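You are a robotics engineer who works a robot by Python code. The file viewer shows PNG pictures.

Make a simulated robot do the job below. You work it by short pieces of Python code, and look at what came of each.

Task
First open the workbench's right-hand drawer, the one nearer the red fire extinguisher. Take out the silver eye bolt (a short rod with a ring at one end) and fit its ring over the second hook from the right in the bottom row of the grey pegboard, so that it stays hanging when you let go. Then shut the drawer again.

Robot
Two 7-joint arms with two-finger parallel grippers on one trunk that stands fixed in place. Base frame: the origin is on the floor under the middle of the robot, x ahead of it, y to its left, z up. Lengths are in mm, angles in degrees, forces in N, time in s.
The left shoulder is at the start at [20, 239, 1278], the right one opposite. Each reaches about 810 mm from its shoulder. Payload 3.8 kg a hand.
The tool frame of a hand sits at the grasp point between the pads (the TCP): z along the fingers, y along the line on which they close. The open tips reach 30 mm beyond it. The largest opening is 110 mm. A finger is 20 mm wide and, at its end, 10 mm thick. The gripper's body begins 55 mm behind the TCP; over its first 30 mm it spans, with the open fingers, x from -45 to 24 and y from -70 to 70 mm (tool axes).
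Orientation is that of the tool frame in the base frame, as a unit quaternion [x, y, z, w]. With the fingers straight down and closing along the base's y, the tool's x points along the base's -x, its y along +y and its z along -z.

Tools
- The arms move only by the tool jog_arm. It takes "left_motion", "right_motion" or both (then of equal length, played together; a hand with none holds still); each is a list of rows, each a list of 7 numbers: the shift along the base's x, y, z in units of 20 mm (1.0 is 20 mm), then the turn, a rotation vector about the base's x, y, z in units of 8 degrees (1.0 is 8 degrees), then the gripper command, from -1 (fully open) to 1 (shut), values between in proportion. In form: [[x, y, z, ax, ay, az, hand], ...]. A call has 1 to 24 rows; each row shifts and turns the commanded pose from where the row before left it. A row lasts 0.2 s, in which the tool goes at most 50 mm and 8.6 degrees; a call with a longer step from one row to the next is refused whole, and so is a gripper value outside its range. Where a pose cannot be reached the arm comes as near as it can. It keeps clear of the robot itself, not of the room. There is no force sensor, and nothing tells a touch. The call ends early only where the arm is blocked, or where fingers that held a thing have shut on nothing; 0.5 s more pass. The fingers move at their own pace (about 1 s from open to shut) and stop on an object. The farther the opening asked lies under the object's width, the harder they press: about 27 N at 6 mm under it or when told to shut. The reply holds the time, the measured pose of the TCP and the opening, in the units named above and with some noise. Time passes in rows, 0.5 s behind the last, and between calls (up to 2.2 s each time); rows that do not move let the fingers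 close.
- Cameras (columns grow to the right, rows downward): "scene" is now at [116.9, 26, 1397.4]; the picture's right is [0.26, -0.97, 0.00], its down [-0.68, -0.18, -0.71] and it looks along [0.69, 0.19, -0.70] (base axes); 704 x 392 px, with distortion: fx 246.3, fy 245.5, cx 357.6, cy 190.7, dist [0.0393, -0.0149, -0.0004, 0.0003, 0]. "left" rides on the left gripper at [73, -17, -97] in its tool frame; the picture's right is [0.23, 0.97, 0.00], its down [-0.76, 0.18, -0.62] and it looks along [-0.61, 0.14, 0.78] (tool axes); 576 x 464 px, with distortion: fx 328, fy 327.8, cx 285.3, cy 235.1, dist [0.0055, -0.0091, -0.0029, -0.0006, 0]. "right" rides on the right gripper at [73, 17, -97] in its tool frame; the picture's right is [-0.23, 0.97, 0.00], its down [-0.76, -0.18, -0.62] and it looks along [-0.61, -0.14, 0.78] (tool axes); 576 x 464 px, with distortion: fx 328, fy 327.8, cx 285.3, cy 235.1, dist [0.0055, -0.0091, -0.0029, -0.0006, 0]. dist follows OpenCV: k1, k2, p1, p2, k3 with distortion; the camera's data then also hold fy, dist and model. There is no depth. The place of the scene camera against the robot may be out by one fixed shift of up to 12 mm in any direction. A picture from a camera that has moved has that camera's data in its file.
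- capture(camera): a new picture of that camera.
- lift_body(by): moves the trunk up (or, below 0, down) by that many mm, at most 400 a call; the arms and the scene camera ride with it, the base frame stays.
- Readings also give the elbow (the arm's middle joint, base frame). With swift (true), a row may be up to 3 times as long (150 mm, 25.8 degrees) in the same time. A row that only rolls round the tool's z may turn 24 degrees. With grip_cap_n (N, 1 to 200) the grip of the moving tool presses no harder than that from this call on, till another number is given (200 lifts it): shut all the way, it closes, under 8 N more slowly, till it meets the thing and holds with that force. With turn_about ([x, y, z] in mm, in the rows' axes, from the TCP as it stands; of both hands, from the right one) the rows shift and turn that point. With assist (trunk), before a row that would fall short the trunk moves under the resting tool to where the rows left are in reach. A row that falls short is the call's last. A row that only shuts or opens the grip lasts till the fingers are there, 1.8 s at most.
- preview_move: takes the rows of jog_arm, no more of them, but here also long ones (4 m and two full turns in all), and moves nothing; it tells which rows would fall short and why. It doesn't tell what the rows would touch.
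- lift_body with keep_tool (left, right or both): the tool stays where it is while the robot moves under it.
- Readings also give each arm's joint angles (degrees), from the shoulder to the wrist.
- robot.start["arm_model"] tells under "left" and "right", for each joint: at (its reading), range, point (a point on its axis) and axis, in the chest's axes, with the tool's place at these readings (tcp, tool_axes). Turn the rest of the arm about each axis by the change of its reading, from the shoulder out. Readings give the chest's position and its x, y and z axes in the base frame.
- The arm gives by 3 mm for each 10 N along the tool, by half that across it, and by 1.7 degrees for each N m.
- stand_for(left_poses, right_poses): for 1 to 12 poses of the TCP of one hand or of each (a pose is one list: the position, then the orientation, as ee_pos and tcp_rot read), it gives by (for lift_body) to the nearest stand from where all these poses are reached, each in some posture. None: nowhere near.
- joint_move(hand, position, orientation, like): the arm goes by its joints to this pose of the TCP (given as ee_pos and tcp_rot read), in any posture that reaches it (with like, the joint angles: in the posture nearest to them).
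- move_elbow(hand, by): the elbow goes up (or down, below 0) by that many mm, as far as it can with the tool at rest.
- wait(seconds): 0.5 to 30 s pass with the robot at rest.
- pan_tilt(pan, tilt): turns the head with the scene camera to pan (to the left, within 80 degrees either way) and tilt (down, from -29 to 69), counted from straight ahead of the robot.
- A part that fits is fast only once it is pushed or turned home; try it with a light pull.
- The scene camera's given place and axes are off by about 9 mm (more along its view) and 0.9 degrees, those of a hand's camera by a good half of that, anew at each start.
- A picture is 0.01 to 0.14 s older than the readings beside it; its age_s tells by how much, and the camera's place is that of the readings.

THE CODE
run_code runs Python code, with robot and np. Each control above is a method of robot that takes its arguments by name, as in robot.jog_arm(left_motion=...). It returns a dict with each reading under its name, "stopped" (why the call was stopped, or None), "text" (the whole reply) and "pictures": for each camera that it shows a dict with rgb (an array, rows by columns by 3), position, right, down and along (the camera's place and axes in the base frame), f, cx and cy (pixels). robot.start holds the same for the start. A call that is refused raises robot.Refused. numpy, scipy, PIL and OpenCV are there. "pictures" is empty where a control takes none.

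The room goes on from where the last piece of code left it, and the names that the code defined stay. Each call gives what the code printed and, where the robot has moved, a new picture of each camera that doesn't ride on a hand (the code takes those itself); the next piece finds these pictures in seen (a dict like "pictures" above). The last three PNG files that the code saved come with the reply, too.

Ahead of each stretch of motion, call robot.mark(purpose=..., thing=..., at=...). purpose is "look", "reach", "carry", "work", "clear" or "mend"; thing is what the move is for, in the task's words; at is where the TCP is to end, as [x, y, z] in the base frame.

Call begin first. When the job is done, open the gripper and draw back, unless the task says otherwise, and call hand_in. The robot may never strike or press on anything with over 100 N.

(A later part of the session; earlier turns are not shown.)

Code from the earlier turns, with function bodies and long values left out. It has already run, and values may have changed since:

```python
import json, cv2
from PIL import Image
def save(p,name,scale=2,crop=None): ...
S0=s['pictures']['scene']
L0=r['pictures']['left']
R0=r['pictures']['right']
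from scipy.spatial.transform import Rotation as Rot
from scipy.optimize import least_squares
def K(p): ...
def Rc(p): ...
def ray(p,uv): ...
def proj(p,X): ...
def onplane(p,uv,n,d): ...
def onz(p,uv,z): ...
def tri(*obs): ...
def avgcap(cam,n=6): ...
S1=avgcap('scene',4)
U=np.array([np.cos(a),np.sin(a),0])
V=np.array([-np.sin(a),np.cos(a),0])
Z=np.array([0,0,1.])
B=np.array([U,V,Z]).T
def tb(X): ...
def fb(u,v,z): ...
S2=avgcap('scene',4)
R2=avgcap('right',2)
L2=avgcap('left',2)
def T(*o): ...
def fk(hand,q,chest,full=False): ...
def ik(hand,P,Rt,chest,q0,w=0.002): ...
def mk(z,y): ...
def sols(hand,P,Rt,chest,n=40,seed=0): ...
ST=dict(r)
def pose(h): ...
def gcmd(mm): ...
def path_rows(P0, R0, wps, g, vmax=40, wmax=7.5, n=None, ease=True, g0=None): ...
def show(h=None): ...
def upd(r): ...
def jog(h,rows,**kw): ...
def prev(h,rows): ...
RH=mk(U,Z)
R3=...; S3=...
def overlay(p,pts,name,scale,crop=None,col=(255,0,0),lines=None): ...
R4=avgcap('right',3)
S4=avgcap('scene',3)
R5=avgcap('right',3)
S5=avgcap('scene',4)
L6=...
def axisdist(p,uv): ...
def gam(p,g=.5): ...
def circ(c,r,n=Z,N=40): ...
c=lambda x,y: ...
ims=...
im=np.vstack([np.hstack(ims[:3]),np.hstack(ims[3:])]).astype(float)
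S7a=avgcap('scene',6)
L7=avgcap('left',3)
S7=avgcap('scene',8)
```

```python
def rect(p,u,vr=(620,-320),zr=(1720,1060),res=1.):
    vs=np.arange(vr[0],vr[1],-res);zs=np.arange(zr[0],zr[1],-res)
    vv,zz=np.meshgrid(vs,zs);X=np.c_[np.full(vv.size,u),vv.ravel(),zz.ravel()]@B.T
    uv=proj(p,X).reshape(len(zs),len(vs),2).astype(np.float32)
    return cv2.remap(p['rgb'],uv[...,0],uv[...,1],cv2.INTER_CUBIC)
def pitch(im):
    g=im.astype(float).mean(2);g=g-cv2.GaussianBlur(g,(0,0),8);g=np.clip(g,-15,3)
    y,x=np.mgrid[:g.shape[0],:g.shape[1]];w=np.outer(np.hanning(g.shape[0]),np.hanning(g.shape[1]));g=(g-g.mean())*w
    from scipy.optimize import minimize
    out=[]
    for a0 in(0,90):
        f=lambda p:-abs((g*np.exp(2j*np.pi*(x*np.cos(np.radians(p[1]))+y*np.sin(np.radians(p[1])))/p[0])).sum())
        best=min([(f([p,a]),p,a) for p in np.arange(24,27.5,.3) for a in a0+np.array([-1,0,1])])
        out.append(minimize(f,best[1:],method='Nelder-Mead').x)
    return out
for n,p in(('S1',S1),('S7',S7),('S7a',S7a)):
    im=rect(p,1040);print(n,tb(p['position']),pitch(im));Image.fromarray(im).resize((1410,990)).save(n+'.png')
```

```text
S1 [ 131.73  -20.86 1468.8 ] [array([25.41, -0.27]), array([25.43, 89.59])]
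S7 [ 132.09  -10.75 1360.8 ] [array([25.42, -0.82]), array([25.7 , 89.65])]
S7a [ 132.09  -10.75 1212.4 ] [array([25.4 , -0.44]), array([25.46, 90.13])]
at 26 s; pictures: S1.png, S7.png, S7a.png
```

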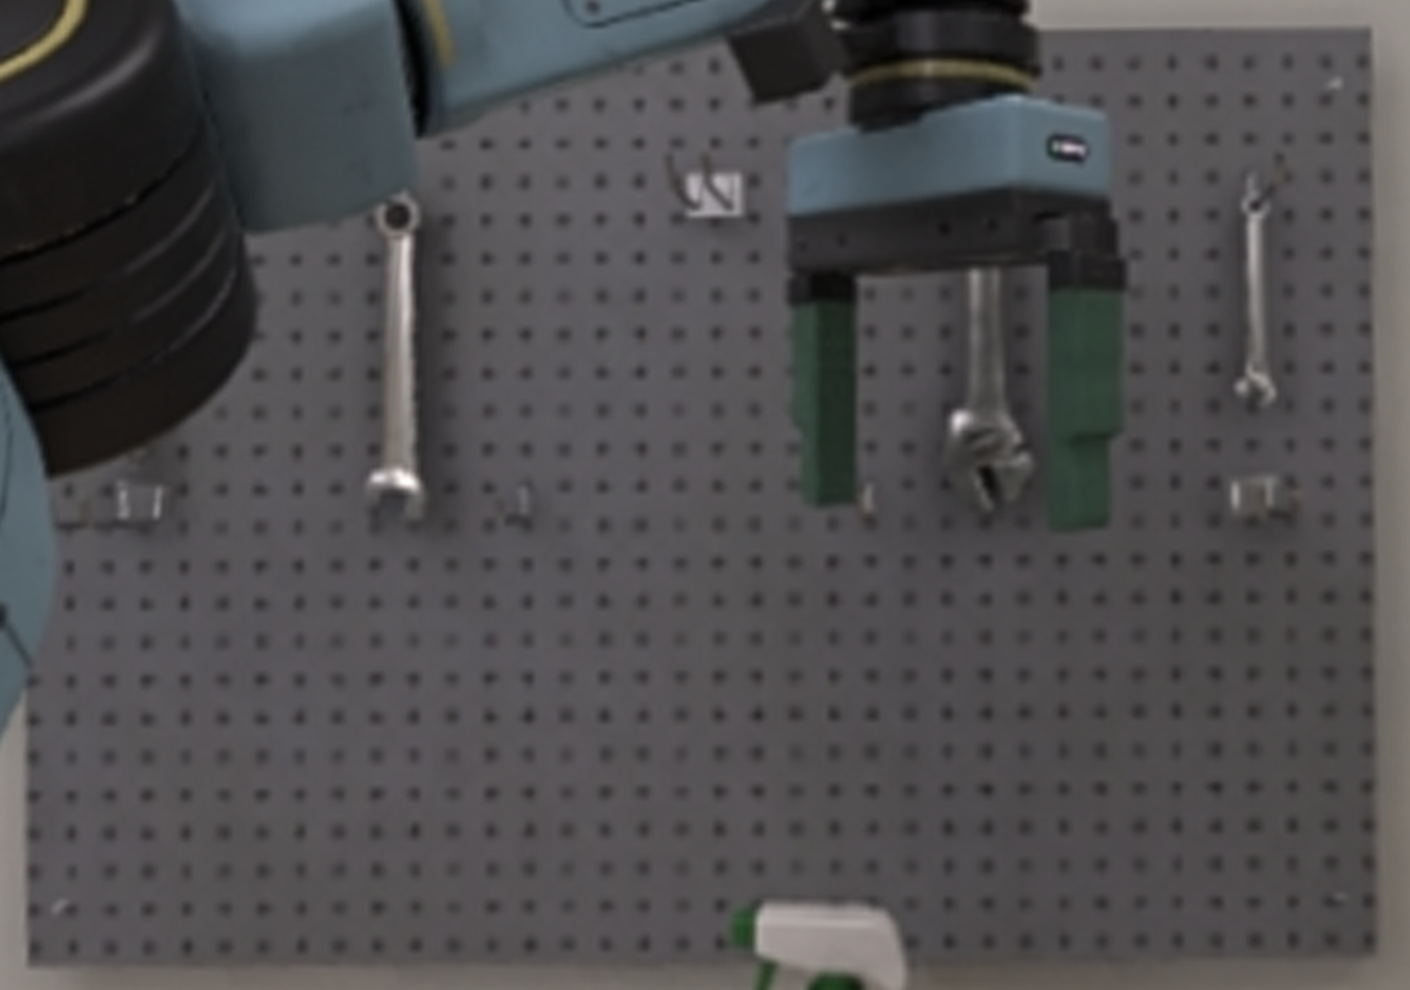

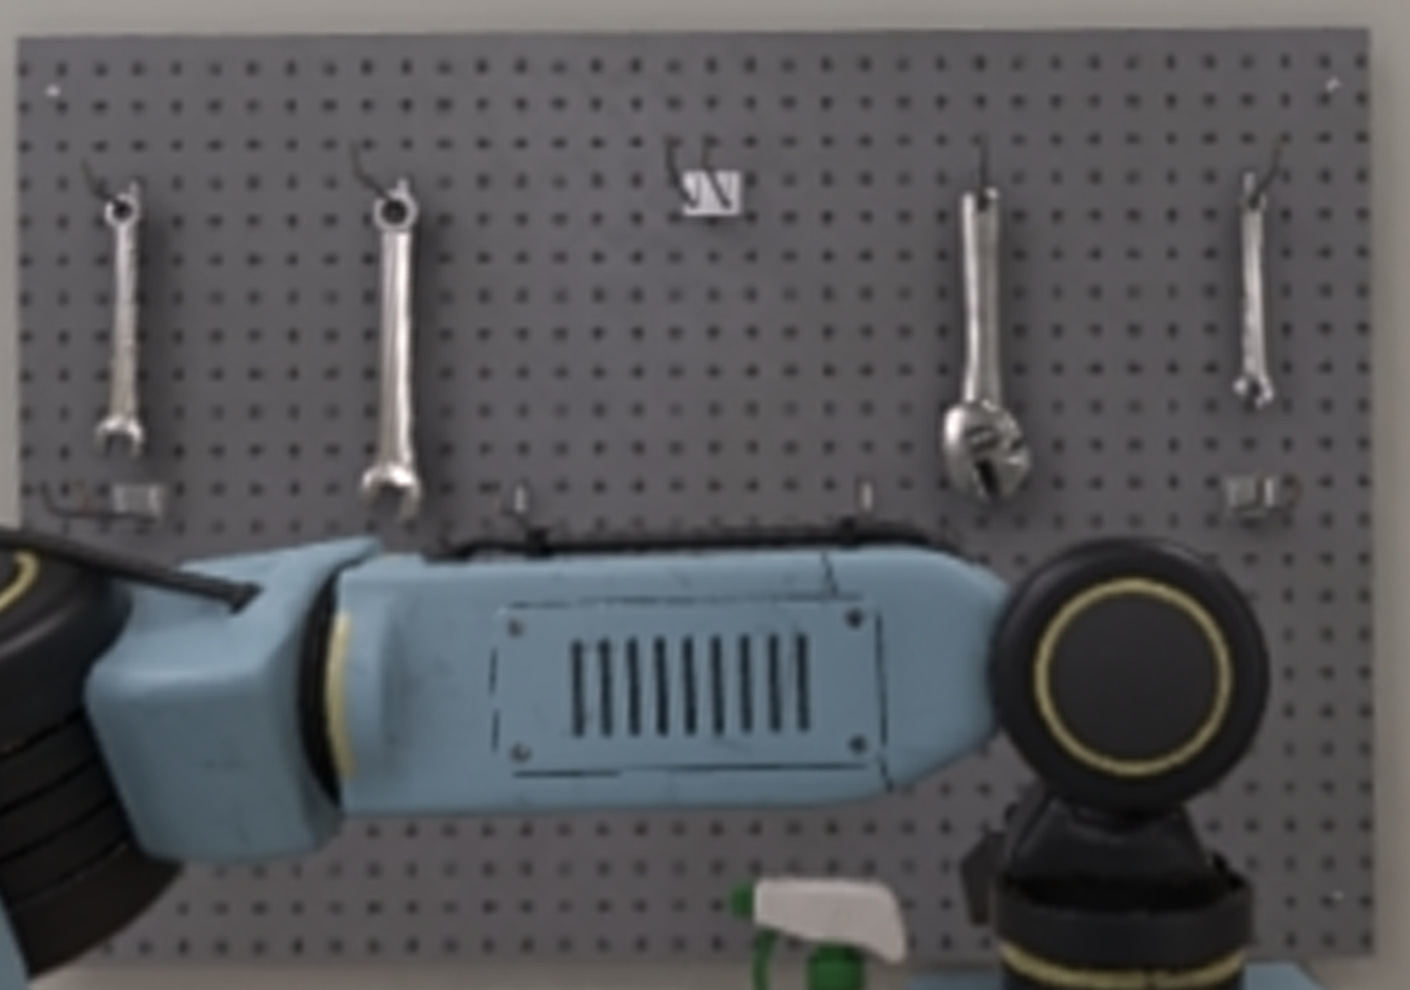

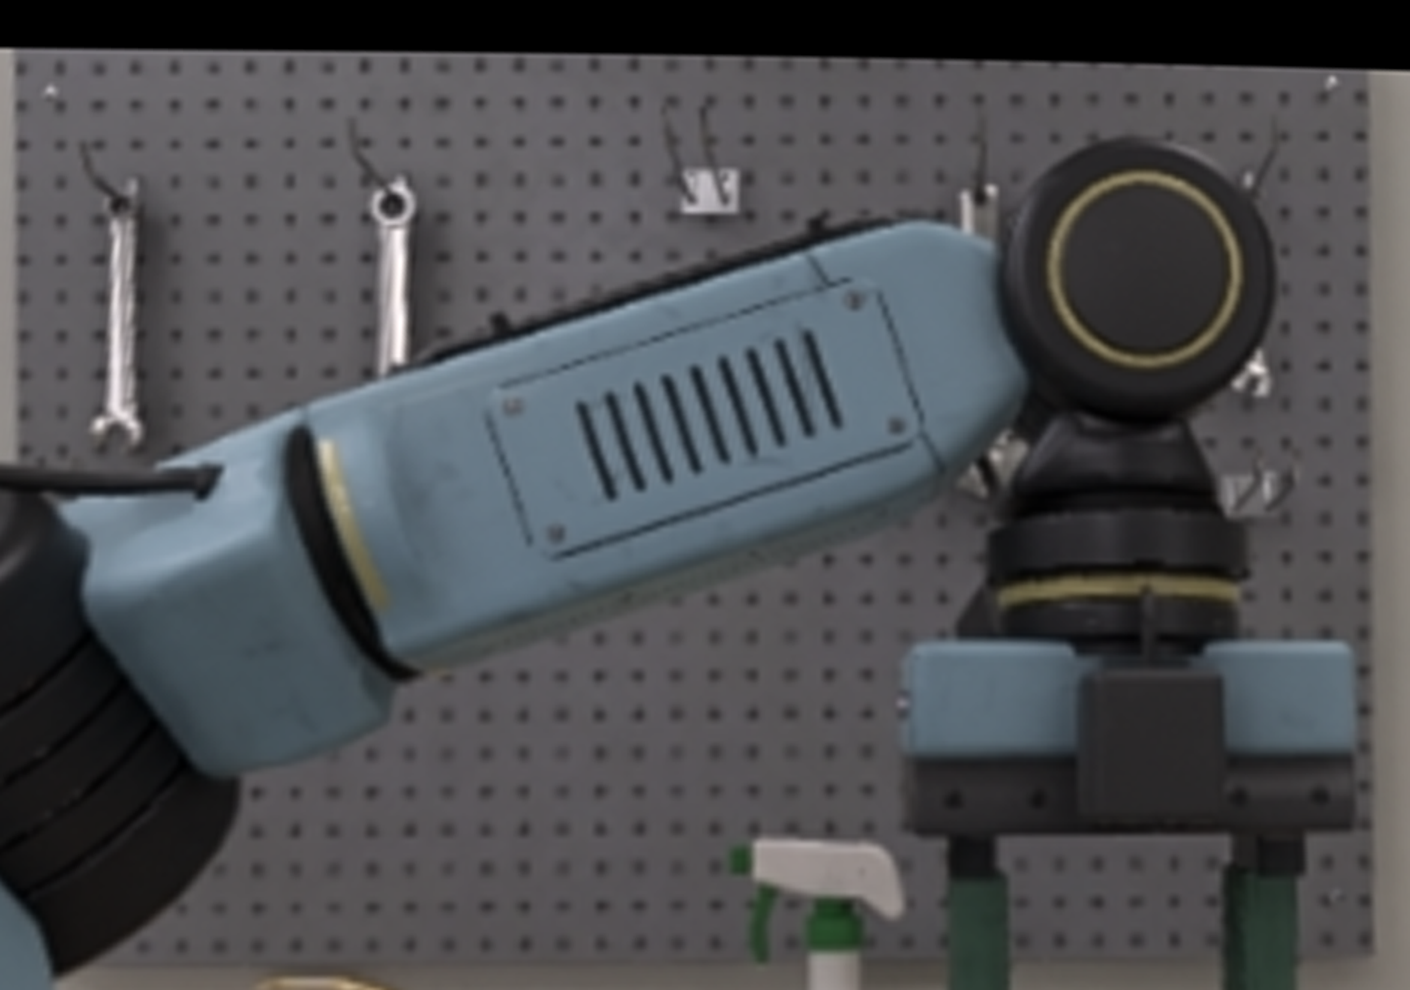

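```python
robot.mark(purpose='look',thing='second hook from the right in the bottom row',at=ST['left_ee_pos'])
upd(robot.pan_tilt(pan=2,tilt=-8))
S8=avgcap('scene',12)
print(tb(S8['position']),proj(S8,fb(1040,43,1385)))
save(S8,'a.png',2)
def enh(im,lo=40,k=2.2): return np.clip((im.astype(float)-lo)*k,0,255).astype(np.uint8)
ims=[enh(rect(p,1040,(100,-10),(1440,1330),.25)) for p in(S1,S7,S8)]
Image.fromarray(np.hstack(ims)).save('b.png')
```

```text
[  95.39  -90.01 1396.9 ] [[ 42.22 230.77]]
at 27 s; pictures: scene, a.png, b.png
```

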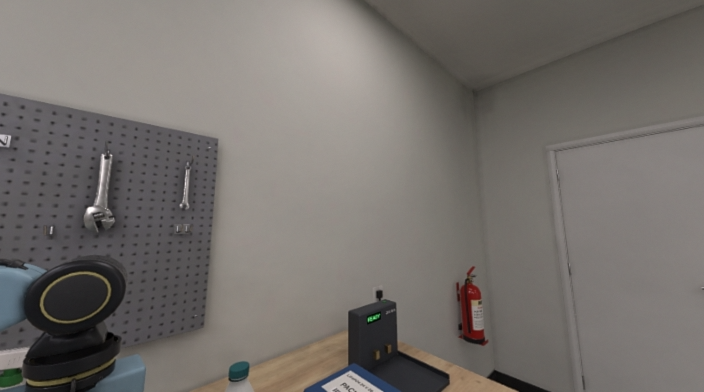

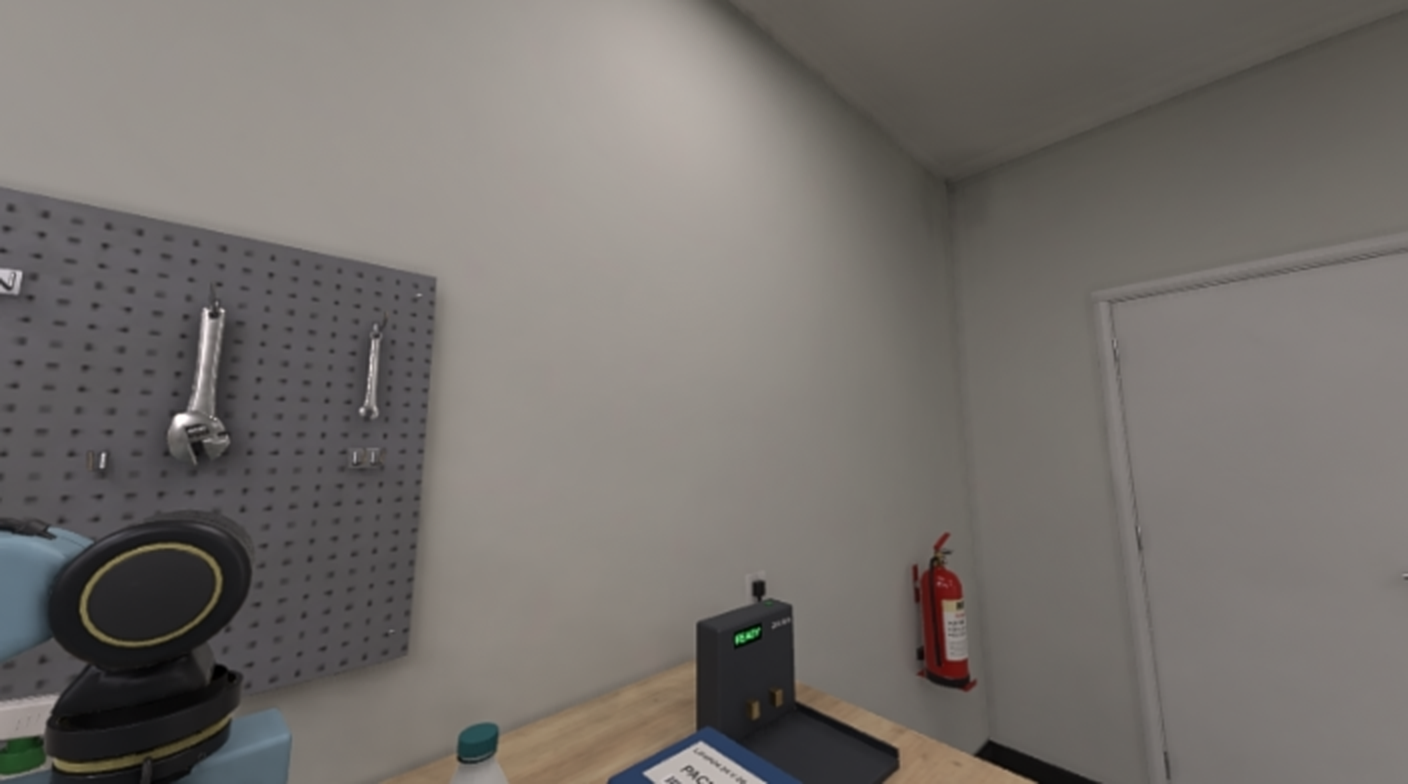

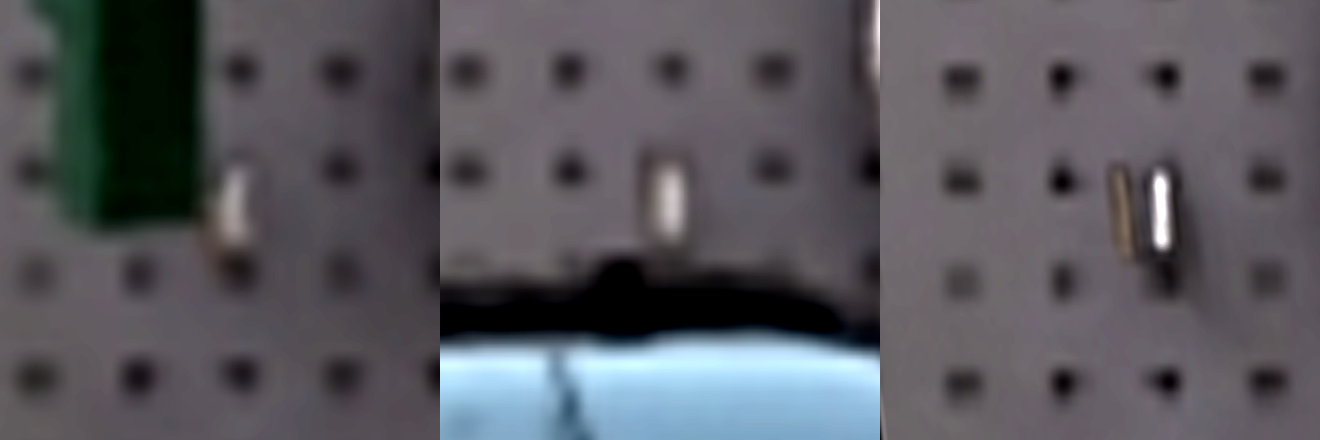

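```python
PICS=dict(S0=S0,S1=S1,S2=S2,S3=S3,S4=S4,S5=S5,S7a=S7a,S7=S7,S8=S8,L0=L0,L2=L2,L6=L6,L7=L7,R0=R0,R2=R2,R3=R3,R4=R4,R5=R5)
res=1.5;us=np.arange(1060,350,-res);vs=np.arange(600,-1000,-res)
def top(p,z=900):
    vv,uu=np.meshgrid(vs,us);X=np.c_[uu.ravel(),vv.ravel(),np.full(vv.size,z)]@B.T
    c=(X-np.array(p['position']))@Rc(p);ok=(c[:,2]>10)&(np.hypot(c[:,0],c[:,1])<1.7*c[:,2])
    uv=proj(p,X);uv[~ok]=-10;uv=uv.reshape(len(us),len(vs),2).astype(np.float32)
    im=cv2.remap(p['rgb'],uv[...,0],uv[...,1],cv2.INTER_CUBIC)
    f=im.astype(np.float32);wood=(f[...,0]>f[...,2]*1.12)&(f[...,0]>70)&(f[...,0]<f[...,2]*1.9)&(f[...,0]>=f[...,1])
    g=np.log(f.mean(2)+5);g=cv2.GaussianBlur(g,(0,0),1.3)-cv2.GaussianBlur(g,(0,0),5)
    return im,g,cv2.erode(wood.astype(np.uint8),np.ones((49,49)))
TP={n:top(PICS[n]) for n in['S0','S2','S4','S7a','S7','L0','L2','L6','R0','R2']}
M=[];names=list(TP);h=20;sr=20
for i,a_ in enumerate(names):
    for b_ in names[i+1:]:
        ga,gb=TP[a_][1],TP[b_][1];m=TP[a_][2]&TP[b_][2];cnt=[]
        for y in range(h+sr,len(us)-h-sr,24):
            for x in range(h+sr,len(vs)-h-sr,24):
                if not m[y,x]: continue
                cc=cv2.matchTemplate(gb[y-h-sr:y+h+sr+1,x-h-sr:x+h+sr+1],ga[y-h:y+h+1,x-h:x+h+1],cv2.TM_CCOEFF_NORMED)
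                j,k=np.unravel_index(cc.argmax(),cc.shape)
                if cc[j,k]<.72 or min(j,k)<1 or max(j,k)>2*sr-1: continue
                c2=cc.copy();c2[max(0,j-5):j+6,max(0,k-5):k+6]=-1
                if cc[j,k]-c2.max()<.15: continue
                dy=j-sr+.5*(cc[j-1,k]-cc[j+1,k])/(cc[j-1,k]-2*cc[j,k]+cc[j+1,k]);dx=k-sr+.5*(cc[j,k-1]-cc[j,k+1])/(cc[j,k-1]-2*cc[j,k]+cc[j,k+1])
                M.append((a_,proj(PICS[a_],fb(us[y],vs[x],900))[0],b_,proj(PICS[b_],fb(us[y]-dy*res,vs[x]-dx*res,900))[0]));cnt.append((dy*res,dx*res))
        if cnt: print(a_,b_,len(cnt),np.median(cnt,0))
print(len(M))
save(L6,'a.png',5,(150,140,410,250));save(R3,'b.png',5,(170,150,420,260));save(L2,'c.png',2)
```

```text
S0 S2 81 [7.35 1.44]
S0 S4 31 [13.79 -4.69]
S0 S7a 122 [-13.57  -1.88]
S0 S7 135 [-15.68  -1.74]
S0 L0 80 [ 0.67 11.93]
S0 L2 47 [-5.79 13.23]
S0 L6 2 [ 4.8  -0.74]
S0 R0 46 [-7.13  3.48]
S0 R2 23 [-0.97  5.94]
S2 S4 30 [ 5.88 -7.25]
S2 S7a 38 [-20.9   -1.42]
S2 S7 26 [-21.38   0.06]
S2 L0 32 [-6.89 10.15]
S2 L2 29 [-10.93  11.67]
S2 L6 2 [1.04 4.47]
S2 R0 36 [-14.63   1.46]
S2 R2 17 [-2.66  7.32]
S4 S7a 15 [-26.54   5.67]
S4 S7 12 [-27.62   6.52]
S4 L0 23 [-11.7   18.02]
S4 L2 20 [-15.42  19.61]
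S4 R0 14 [-25.68   6.69]
S4 R2 3 [-10.91  13.17]
S7a S7 119 [-1.12  0.39]
S7a L0 44 [14.98 11.44]
S7a L2 35 [10.72 13.47]
S7a L6 3 [11.36  4.03]
S7a R0 23 [1.37 0.41]
S7a R2 1 [1.63 1.84]
S7 L0 73 [16.1  11.36]
S7 L2 31 [10.15 12.3 ]
S7 R0 37 [ 3.01 -1.08]
S7 R2 3 [2.06 1.2 ]
L0 L2 73 [-4.29  1.2 ]
L0 L6 1 [-5.44 -7.49]
L0 R0 47 [-14.16 -16.35]
L0 R2 2 [-15.51 -11.19]
L2 R0 15 [-10.72 -14.21]
L6 R0 1 [-10.47  -4.82]
L6 R2 1 [-10.29  -3.25]
R0 R2 19 [0.23 1.13]
1392
at 27 s; pictures: a.png, b.png, c.png
```

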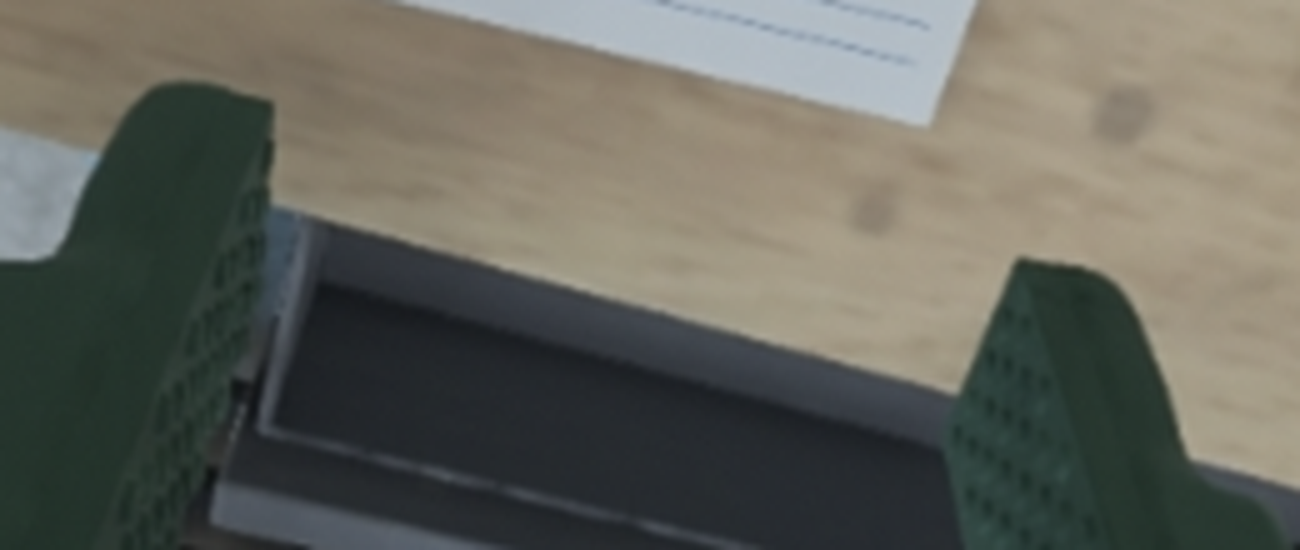

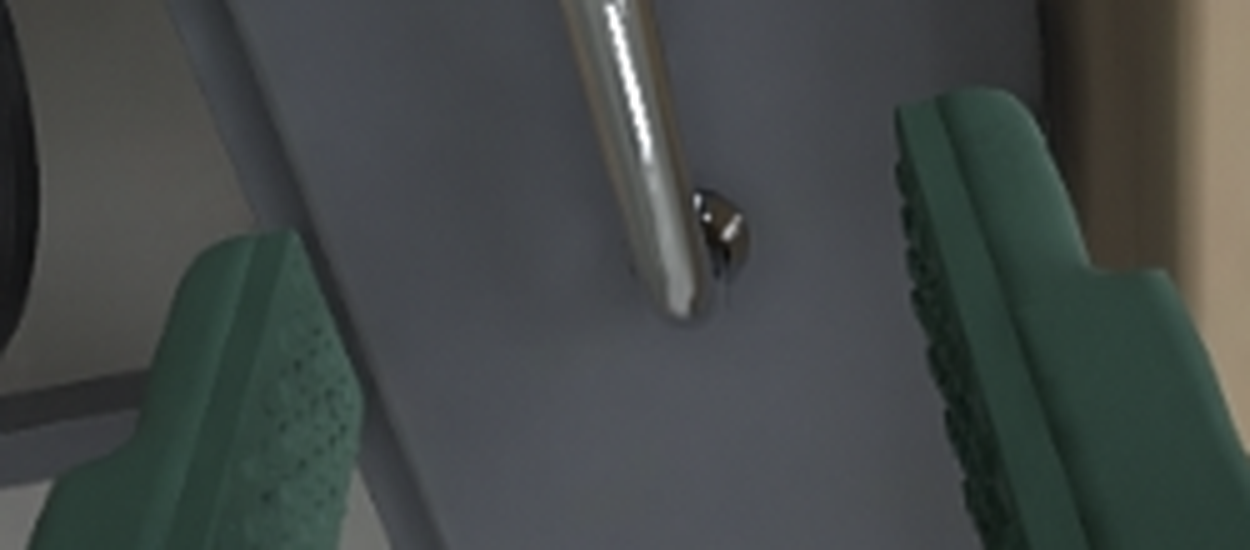

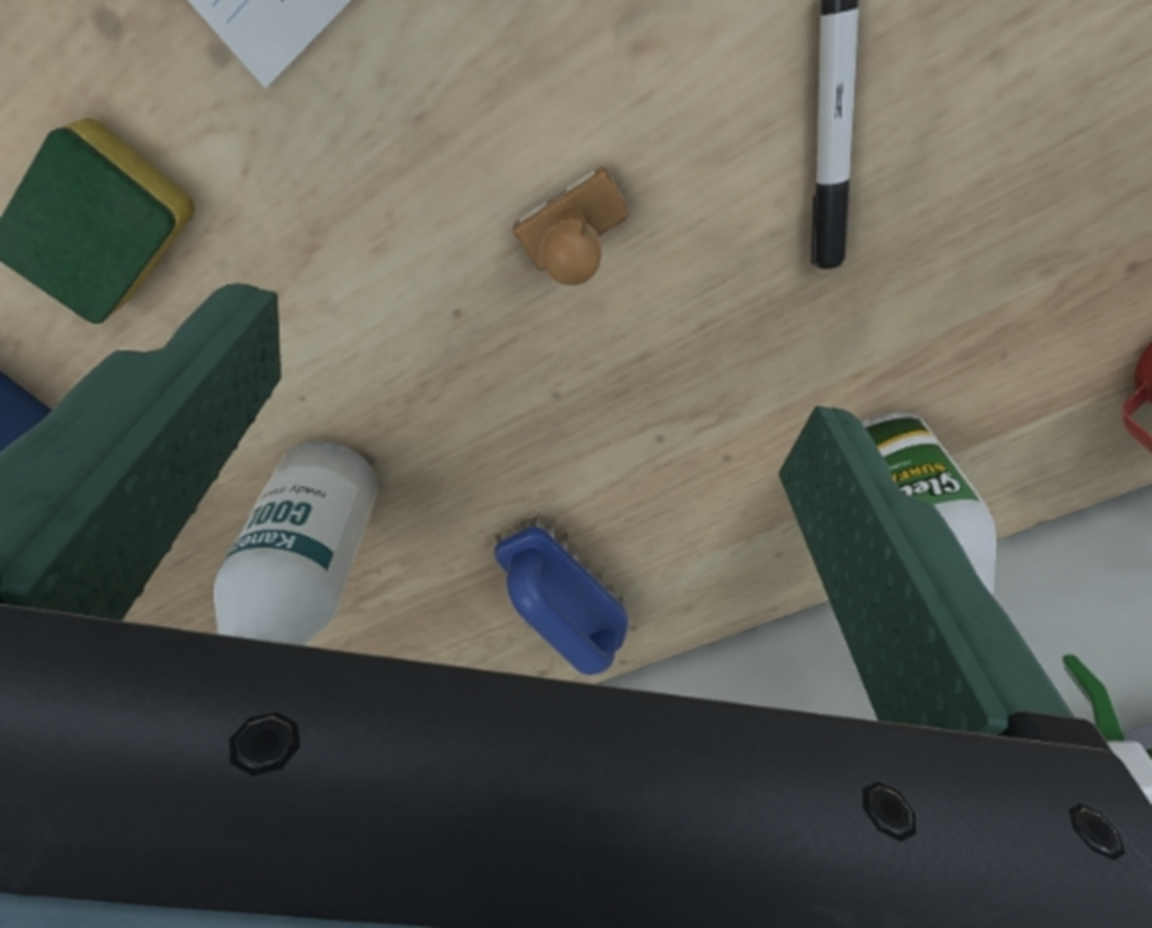

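```python
px=lambda x,y,sc,o=(0,0):np.array([o[0]+x/sc-.5,o[1]+y/sc-.5])
# camera in tool frame (nominal), from readings
def cam_in_tool(p,P,R):
    q=dict(p);q['position']=R.T@(np.array(p['position'])-P)
    for k in('right','down','along'): q[k]=R.T@np.array(p[k])
    return q
CT={}
for c_,h_ in(('L','left'),('R','right')):
    acc=[]
    for i in range(3):
        rr=robot.capture(camera=h_);acc.append(cam_in_tool(rr['pictures'][h_],*pose(h_)))
    CT[c_]=acc[-1];print(c_,[ (a_['position'],a_['along']) for a_ in acc][:2])
TIP=[('L',px(273,102,5,(150,140)),(10,-30)),('L',px(1017,257,5,(150,140)),(10,30)),('L',px(942,432,5,(150,140)),(-10,30)),
('L',px(277,292,2),(10,-55)),('L',px(281,377,2),(-10,-55)),('L',px(816,405,2),(10,55)),('L',px(779,473,2),(-10,55)),
('R',px(296,229,5,(170,150)),(10,-25.15)),('R',px(364,398,5,(170,150)),(-10,-25.15)),('R',px(896,107,5,(170,150)),(10,25.15)),
('R',px(247,313,1.5),(10,-55)),('R',px(275,362,1.5),(-10,-55)),('R',px(637,233,1.5),(10,55)),('R',px(636,296,1.5),(-10,55))]
rp=lambda n,x,y:proj(PICS[n],fb(1040,620-x/1.5,1720-y/1.5))[0]
PTS=[
[('L6',px(724,188,2)),('S0',px(613,456,2)),('S2',px(315,458,2)),('S4',px(275,193,2)),('S7a',px(888,673,2)),('L2',px(267,87,2)),('R2',px(809,32,1.5)),('L0',px(281,26,1.5))],
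[('L6',px(672,330,2)),('S0',px(639,496,2)),('S2',px(366,497,2)),('S4',px(343,233,2)),('S7a',px(926,761,2))],
[('L6',px(438,274,2)),('S0',px(533,556,2)),('S2',px(120,652,2)),('S4',px(140,366,2)),('S7a',px(739,765,2))],
[('L6',px(460,114,2)),('S0',px(511,506,2)),('S2',px(80,584,2)),('S4',px(77,311,2)),('S7a',px(732,676,2))],
[('L6',px(1029,415,2)),('S0',px(792,416,2)),('S2',px(600,354,2)),('S4',px(577,82,2)),('R0',px(502,160,1.5)),('R2',px(532,246,1.5))],
[('S1',rp('S1',1334,84)),('S7',rp('S7',1333,84)),('S7a',rp('S7a',1331,82)),('S8',px(418,296,2))],
[('S1',rp('S1',1339,898)),('S7',rp('S7',1338,897)),('S7a',rp('S7a',1337,896)),('S8',px(391,632,2)),('S2',px(170,81,2)),('S0',px(547,127,2))],
[('S1',rp('S1',1377,955)),('S7',rp('S7',1377,954)),('S7a',rp('S7a',1374,953)),('S8',px(407,655,2)),('S2',px(214,116,2)),('S0',px(567,149,2)),('L0',px(420,473,1.5))],
[('S1',proj(S1,fb(1040,100-240/4,1440-69/4))[0]),('S7',proj(S7,fb(1040,100-233/4,1440-68/4))[0]),('S8',proj(S8,fb(1040,100-285/4,1440-76/4))[0])],
[('S0',px(1122,309,2)),('R0',px(278,414,1.5)),('S2',px(894,219,2)),('R2',px(238,528,1.5))],
[('R3',px(533,28,2)),('R4',px(507,78,2)),('S4',px(628,187,2))],
[('R3',px(620,395,2)),('R4',px(637,560,2)),('S4',px(702,130,2))],
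]
def cor(p,c_,x,e=None):
    i='SLR'.index(c_);t=x[6*i:6*i+3];w=x[6*i+3:6*i+6];R=Rc(p);q=dict(p)
    q['position']=np.array(p['position'])+R@t+(x[18:21] if c_=='S' else 0)
    if e is not None: w=w+e
    R=R@Rot.from_rotvec(np.radians(w)).as_matrix();q['right'],q['down'],q['along']=R.T
    return q
def rays(p,uv):
    n=cv2.undistortPoints(np.array(uv,float)[:,None],K(p),np.array(p['dist'],float))[:,0]
    d=np.c_[n,np.ones(len(n))]@Rc(p).T;return np.array(p['position']),d/np.linalg.norm(d,axis=1)[:,None]
from collections import defaultdict
G=defaultdict(list)
for a_,ua,b_,ub in M: G[a_,b_].append(np.r_[ua,ub])
G={k:np.array(v) for k,v in G.items()}
KNOWN=[('S3',px(228,178,10,(350,190)),fb(296.8,-451.06,836.3)),('S7a',px(747,437,2),fb(479.5-3,-60+35,1110)),('S7a',px(843,436,2),fb(479.5+3,-60-35,1110))]
def solve():
    used=sorted({n for k in G for n in k}|{n for o in PTS for n,_ in o})
    def f(x,verbose=False):
        C={n:cor(p,n[0],x,x[23+3*used.index(n):26+3*used.index(n)] if n in used else None) for n,p in PICS.items()};out=[]
        for (a_,b_),m in G.items():
            o,d=rays(C[a_],m[:,:2]);Xa=o+d*((x[21]-o[2])/d[:,2])[:,None]
            o,d=rays(C[b_],m[:,2:]);Xb=o+d*((x[21]-o[2])/d[:,2])[:,None]
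            out.append(((Xa-Xb)[:,:2]/1.0*min(1,(6/len(m))**.5)).ravel())
        for o in PTS:
            X,_=tri(*[(C[n],uv) for n,uv in o]);e=np.concatenate([proj(C[n],X)[0]-uv for n,uv in o]);out.append(e/.6)
            if verbose: print(tb(X),e.round(1))
        e=np.concatenate([proj(cor(CT[c_],c_,x),[xy[0],xy[1],x[22]])[0]-uv for c_,uv,xy in TIP]);out.append(e/1.)
        if verbose: print('tips',e.round(1))
        e=np.concatenate([proj(C[n],X)[0]-uv for n,uv,X in KNOWN]);out.append(e/2.)
        if verbose: print('known',e.round(1))
        out.append(x[:21]/np.array([6,6,10,.7,.7,.7]+[4,4,5,.5,.5,.5]*2+[5,5,5]));out.append([(x[22]-30)/3]);out.append(x[23:]/.07)
        return np.concatenate(out)
    x0=np.zeros(23+3*len(used));x0[21]=900;x0[22]=30
    sol=least_squares(f,x0,loss='soft_l1',max_nfev=30);f(sol.x,True)
    sd=np.sqrt(np.diag(np.linalg.inv(sol.jac.T@sol.jac)))
    print(sol.x[:18].reshape(3,6),sol.x[18:23],sol.cost);print(sd[:23]);print(dict(zip(used,sol.x[23:].reshape(-1,3).round(2))))
    return sol.x
XC=solve()
```

```text
L [(array([ 72.45, -16.13, -97.53]), array([-0.61,  0.14,  0.78])), (array([ 72.45, -16.13, -97.53]), array([-0.61,  0.14,  0.78]))]
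R [(array([ 72.85,  15.75, -96.41]), array([-0.61, -0.14,  0.78])), (array([ 72.85,  15.75, -96.41]), array([-0.61, -0.14,  0.78]))]
[ 490.86 -141.71  902.11] [ 0.7  0.4 -0.5 -0.3 -0.  -0.   0.4 -0.  -1.4  0.8 -1.  -0.1 -0.5 -0.1 -0.5  0.7]
[ 416.55 -146.55  902.58] [-0.3 -0.6  0.1  0.8  0.2 -0.  -0.1 -0.4  0.  -1.3]
[407.41 -20.08 902.75] [ 0.  -0.1 -0.1  0.3  0.   0.   0.1 -0.3  0.2 -0.2]
[482.23 -14.79 902.45] [-0.4 -0.  -0.2 -0.2  0.4 -0.2 -0.4 -0.7 -0.1  1.1]
[ 429.99 -377.09  900.7 ] [-0.3  0.6 -0.1  0.3  0.2  0.1  0.1  0.   0.4  0.4  0.2  0.2]
[1028.08 -275.51 1661.45] [-0.1  0.2 -0.1 -0.   0.   0.   0.2 -0.1]
[1023.89 -274.73 1121.47] [ 0.   0.  -0.2  0.1 -0.3 -0.  -0.1  0.2 -0.1 -0.2  0.5 -0.3]
[1026.73 -300.14 1081.68] [-0.1  0.1 -0.5  0.3 -0.2  0.4  0.2 -0.1  0.  -0.6  0.1 -0.5 -0.4  0.2]
[1032.95   34.9  1423.56] [ 0.  -0.1  0.1 -0.  -0.2  0.2]
[ 349.23 -994.11  899.36] [-0.  -0.1 -0.2 -0.3  0.1  0.1  0.3  0.4]
[ 403.62 -389.47  799.29] [ 0.1  0.7  1.  -0.2 -0.1  0.2]
[ 402.07 -515.92  800.83] [-0.2 -0.6 -0.3  0.3  0.1 -0.2]
tips [ 1.5 -0.5 -0.  -0.7 -0.9  1.9 -0.4 -0.5 -0.3  2.5  1.  -0.3 -0.5  1.5 -0.  -1.   0.9  1.3 -1.4 -0.7 -0.1 -0.9  0.4  0.5  0.2 -0.5 -0.6  0.3]
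known [-0.1 -1.5 -1.   0.1 -2.3 -0.3]
[[  5.33  -9.14 -11.34  -0.21   0.01   0.39]
 [  1.68  -4.41   7.94  -0.03   0.5    0.11]
 [ -0.62  -6.16   2.05  -0.29  -0.42  -0.14]] [ -0.2   -0.06  -7.21 900.3   28.27] 94.43748046041569
[0.67 0.92 0.6  0.04 0.07 0.05 0.3  0.71 0.73 0.1  0.08 0.08 0.33 0.69 0.79 0.09 0.09 0.07 0.78 0.91 1.21 0.82 0.96]
{'L0': array([-0.09,  0.01, -0.04]), 'L2': array([0.08, 0.1 , 0.06]), 'L6': array([ 0.03, -0.06, -0.01]), 'R0': array([ 0.04,  0.03, -0.03]), 'R2': array([-0.06, -0.03,  0.03]), 'R3': array([-0.01, -0.02, -0.02]), 'R4': array([-0.01,  0.01,  0.02]), 'S0': array([0.  , 0.01, 0.01]), 'S1': array([-0.01, -0.01,  0.01]), 'S2': array([0.02, 0.01, 0.03]), 'S4': array([ 0.04, -0.02,  0.06]), 'S7': array([-0.02, -0.01, -0.05]), 'S7a': array([-0.03, -0.  , -0.03]), 'S8': array([-0.01,  0.01, -0.01])}
at 27 s; pictures: none, as the robot has not moved
```

```python
cS=lambda p:cor(p,'S',XC);cL=lambda p:cor(p,'L',XC);cR=lambda p:cor(p,'R',XC)
print('edge',[tb(onz(cL(L6),px(*uv,2),900)) for uv in[(2,248),(425,365),(1150,567)]])
print('edge',[tb(onz(cR(R2),px(*uv,1.5),900)) for uv in[(238,528),(440,228),(595,3)]])
print('edge z',[tb(onplane(cR(R3),px(*uv,2),U,349.5)) for uv in[(981,5),(908,590),(822,5),(810,390)]])
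print('front top',T((cL(L6),px(432,447,6,(120,170))),(cS(S5),px(386,622,2))),T((cL(L6),px(440,400,6,(120,170))),(cS(S5),px(369,600,2))))
print('inner',[tb(onz(cL(L6),px(492,335,6,(120,170)),z)) for z in(820,830,840)])
for u in (226,230,234,238): print('floor',[tb(onplane(cL(L6),px(*uv,6,(120,170)),U,u)) for uv in[(566,157),(955,257),(498,335),(955,447)]])
for z in(750,755,760): print([tb(onz(cS(S5),px(*uv,14,(205,140)),z)) for uv in[(408,315),(225,248),(287,345),(531,295)]])
for uv in[(597,620),(523,810),(648,495),(455,940)]: print(axisdist(cL(L7),px(*uv,6,(120,170))))
overlay(gam(cL(L7)),[],'a.png',6,(120,170,280,345),lines=[circ([0,0,z],r_) for z,r_ in[(710,70),(805,62),(615,80)]])
b=proj(S8,fb(1040,100-(1163-880)/4,1440-275/4))[0];hb=tb(onplane(cS(S8),b,U,1029));print('hook',hb)
for x,y in[(1128,258),(1118,168)]: print(tb(onplane(cS(S8),proj(S8,fb(1040,100-(x-880)/4,1440-y/4))[0],V,hb[1])))
```

```text
edge [array([350.5, 189.7, 900. ]), array([351.22, -23.73, 900.  ]), array([ 349.04, -564.61,  900.  ])]
edge [array([ 348.05, -990.1 ,  900.  ]), array([ 347.04, -406.92,  900.  ]), array([ 349.3 , -209.52,  900.  ])]
edge z [array([ 349.5 , -403.36,  899.35]), array([ 349.5 , -599.58,  899.86]), array([ 349.5 , -395.53,  865.68]), array([ 349.5 , -494.81,  862.4 ])]
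front top (array([212.03, -11.25, 856.04]), array([0.54, 0.54])) (array([227.83, -11.54, 856.15]), array([0.1, 0.1]))
inner [array([222.35, -18.11, 820.  ]), array([230.35, -18.66, 830.  ]), array([238.36, -19.22, 840.  ])]
floor [array([226.  , -23.16, 735.52]), array([ 226.  , -142.31,  732.99]), array([226.  , -19.79, 823.97]), array([ 226.  , -142.78,  823.33])]
floor [array([230.  , -23.38, 741.61]), array([ 230.  , -141.07,  739.11]), array([230.  , -20.05, 828.97]), array([ 230.  , -141.53,  828.35])]
floor [array([234. , -23.6, 747.7]), array([ 234.  , -139.82,  745.24]), array([234.  , -20.31, 833.98]), array([ 234.  , -140.28,  833.36])]
floor [array([238.  , -23.82, 753.79]), array([ 238.  , -138.57,  751.36]), array([238.  , -20.57, 838.98]), array([ 238.  , -139.02,  838.37])]
[array([ 437.15, -183.86,  750.  ]), array([ 467.19, -176.43,  750.  ]), array([ 446.12, -170.57,  750.  ]), array([ 426.42, -196.31,  750.  ])]
[array([ 432.22, -182.56,  755.  ]), array([ 461.86, -175.23,  755.  ]), array([ 441.07, -169.45,  755.  ]), array([ 421.62, -194.85,  755.  ])]
[array([ 427.29, -181.26,  760.  ]), array([ 456.53, -174.03,  760.  ]), array([ 436.02, -168.32,  760.  ]), array([ 416.83, -193.39,  760.  ])]
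(np.float64(69.0), array([  4., -69., 703.]))
(np.float64(58.0), array([  2., -58., 795.]))
(np.float64(79.0), array([  6., -79., 631.]))
(np.float64(47.0), array([  1., -47., 849.]))
hook [1029.     35.22 1374.23]
[ 965.     35.22 1379.81]
[ 949.29   35.22 1400.79]
at 27 s; pictures: a.png
```

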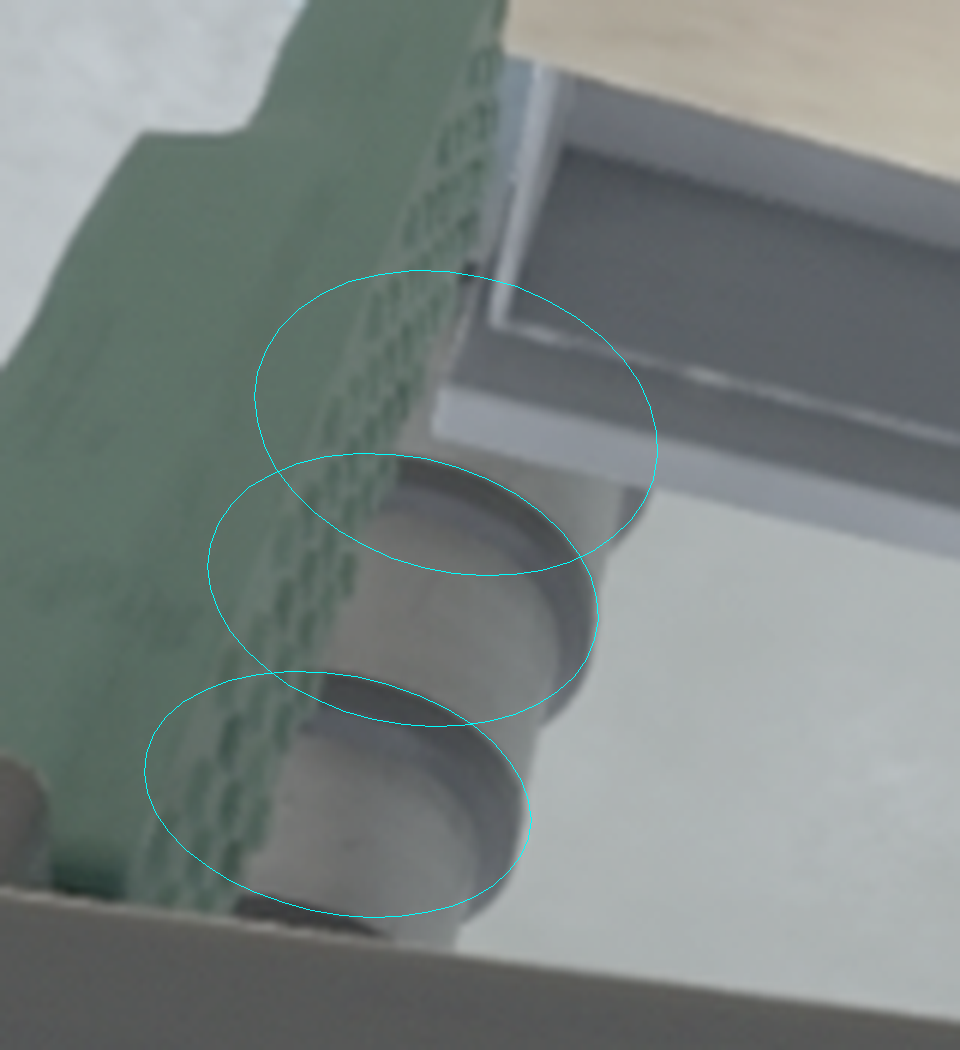

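```python
P,R=pose('right')
tgt=fb(tb(P)[0]-125,-452.3,798.7)
rows=path_rows(P,R,[(tgt,RH)],1,vmax=12)
p=prev('right',rows)
if 'every row' in p['text']:
    robot.mark(purpose='work',thing="right-hand drawer",at=tgt.tolist())
    upd(robot.pan_tilt(pan=5,tilt=60))
    jog('right',[[0,0,0,0,0,0,1]]+rows)
    L9=avgcap('left',3);S9=avgcap('scene',8);R9=avgcap('right',1)
    save(L9,'a.png',1.5);save(S9,'b.png',2);save(R9,'c.png',1.5)
```

```text
11 every row is in reach
right uvz [  39.24 -451.91  798.8 ] x [-0.  1. -0.] y [0. 0. 1.] z [ 1.  0. -0.] open 11.2 q [4.2, 66.5, -59.8, 94.6, -142.4, -46.6, -82.2] elb [-337. -405. 1025.]
chest [1.3, 1.2, 1176.8] t 32.4 stopped None
at 32 s; pictures: scene, a.png, b.png, c.png
```

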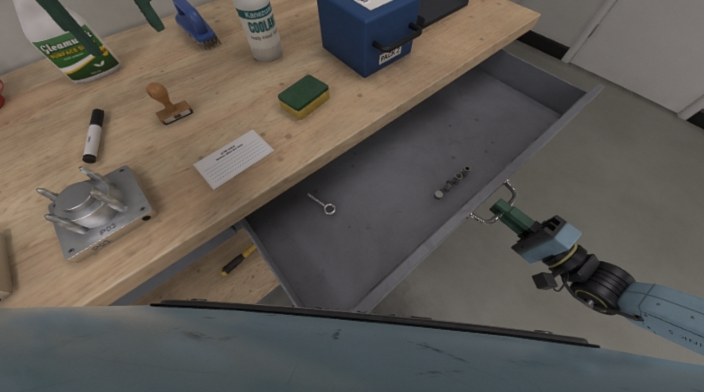

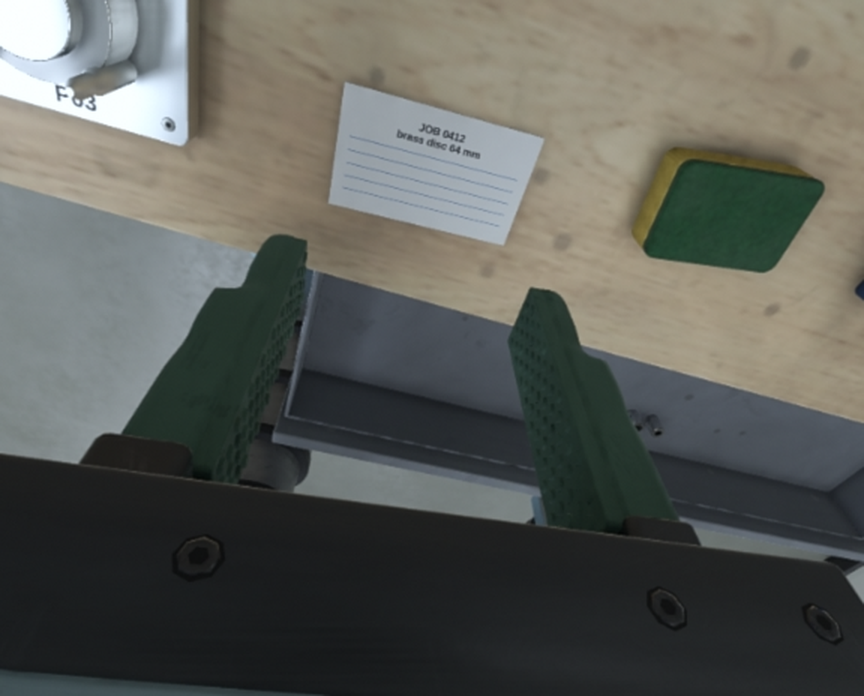

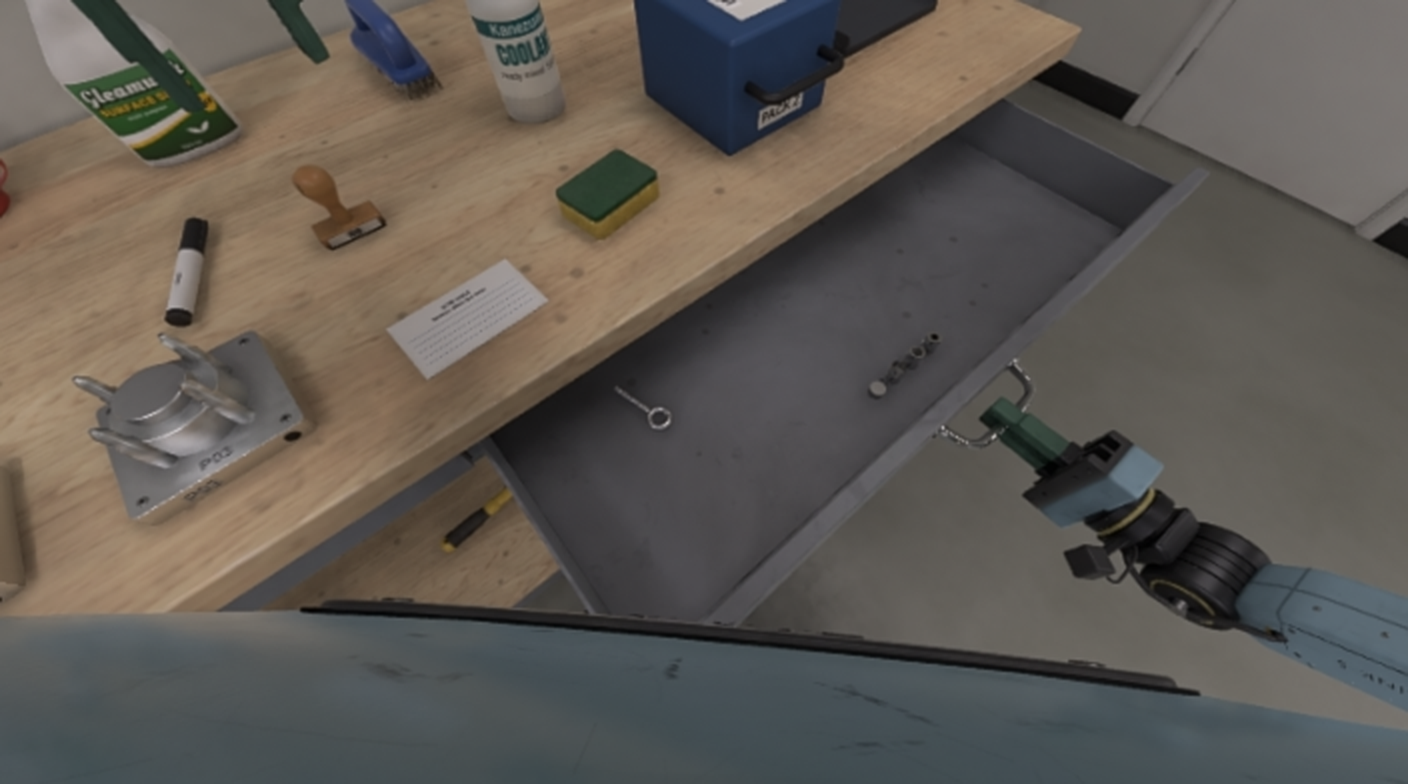

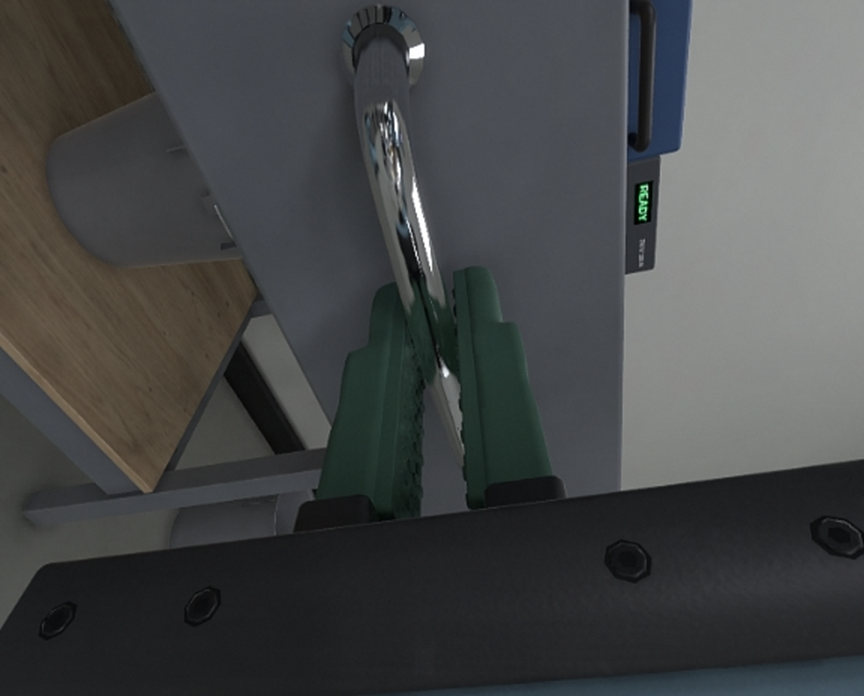

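```python
save(S9,'a.png',20,(298,184,348,224))
for z in(745,752,760): print([tb(onz(cS(S9),px(*uv,2),z)) for uv in[(659.5,418),(615,387)]])
def box(P,R,x,y,z):
    c=[P+R@np.array([a,b,d]) for a in x for b in y for d in z]
    return [np.array([c[i],c[j]]) for i in range(8) for j in range(i) if bin(i^j).count('1')==1]
P,R=pose('right')
overlay(cS(S9),[],'b.png',8,(480,185,620,310),lines=box(P,R,(-45,24),(-70,70),(-55,-85))+box(P,R,(-45,24),(-70,70),(-85,-120)))
overlay(cS(S3),[],'c.png',8,(360,190,500,300),lines=box(fb(266.8,-451,801.2),RH,(-45,24),(-70,70),(-55,-85))+box(fb(266.8,-451,801.2),RH,(-45,24),(-70,70),(-85,-120)))
print('front',tb(onz(cL(L9),px(272,442,1.5),856)))
print('floor corner',T((cL(L9),px(829,492,1.5)),(cS(S9),px(1122,231,2))))
print('spots',T((cL(L9),px(689,397,1.5)),(cS(S9),px(904,251,2))),T((cL(L9),px(743,433,1.5)),(cS(S9),px(953.5,239.5,2))))
```

```text
[array([ 315.67, -184.86,  745.  ]), array([ 385.75, -168.68,  745.  ])]
[array([ 312.51, -183.37,  752.  ]), array([ 381.67, -167.39,  752.  ])]
[array([ 308.89, -181.66,  760.  ]), array([ 377.  , -165.93,  760.  ])]
front [ 88.11 -10.84 856.  ]
floor corner (array([ 116.93, -876.18,  755.97]), array([0.82, 0.82]))
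spots (array([ 258.14, -496.13,  823.53]), array([30.81, 30.81])) (array([ 234.36, -579.38,  823.54]), array([14.93, 14.93]))
at 32 s; pictures: a.png, b.png, c.png
```

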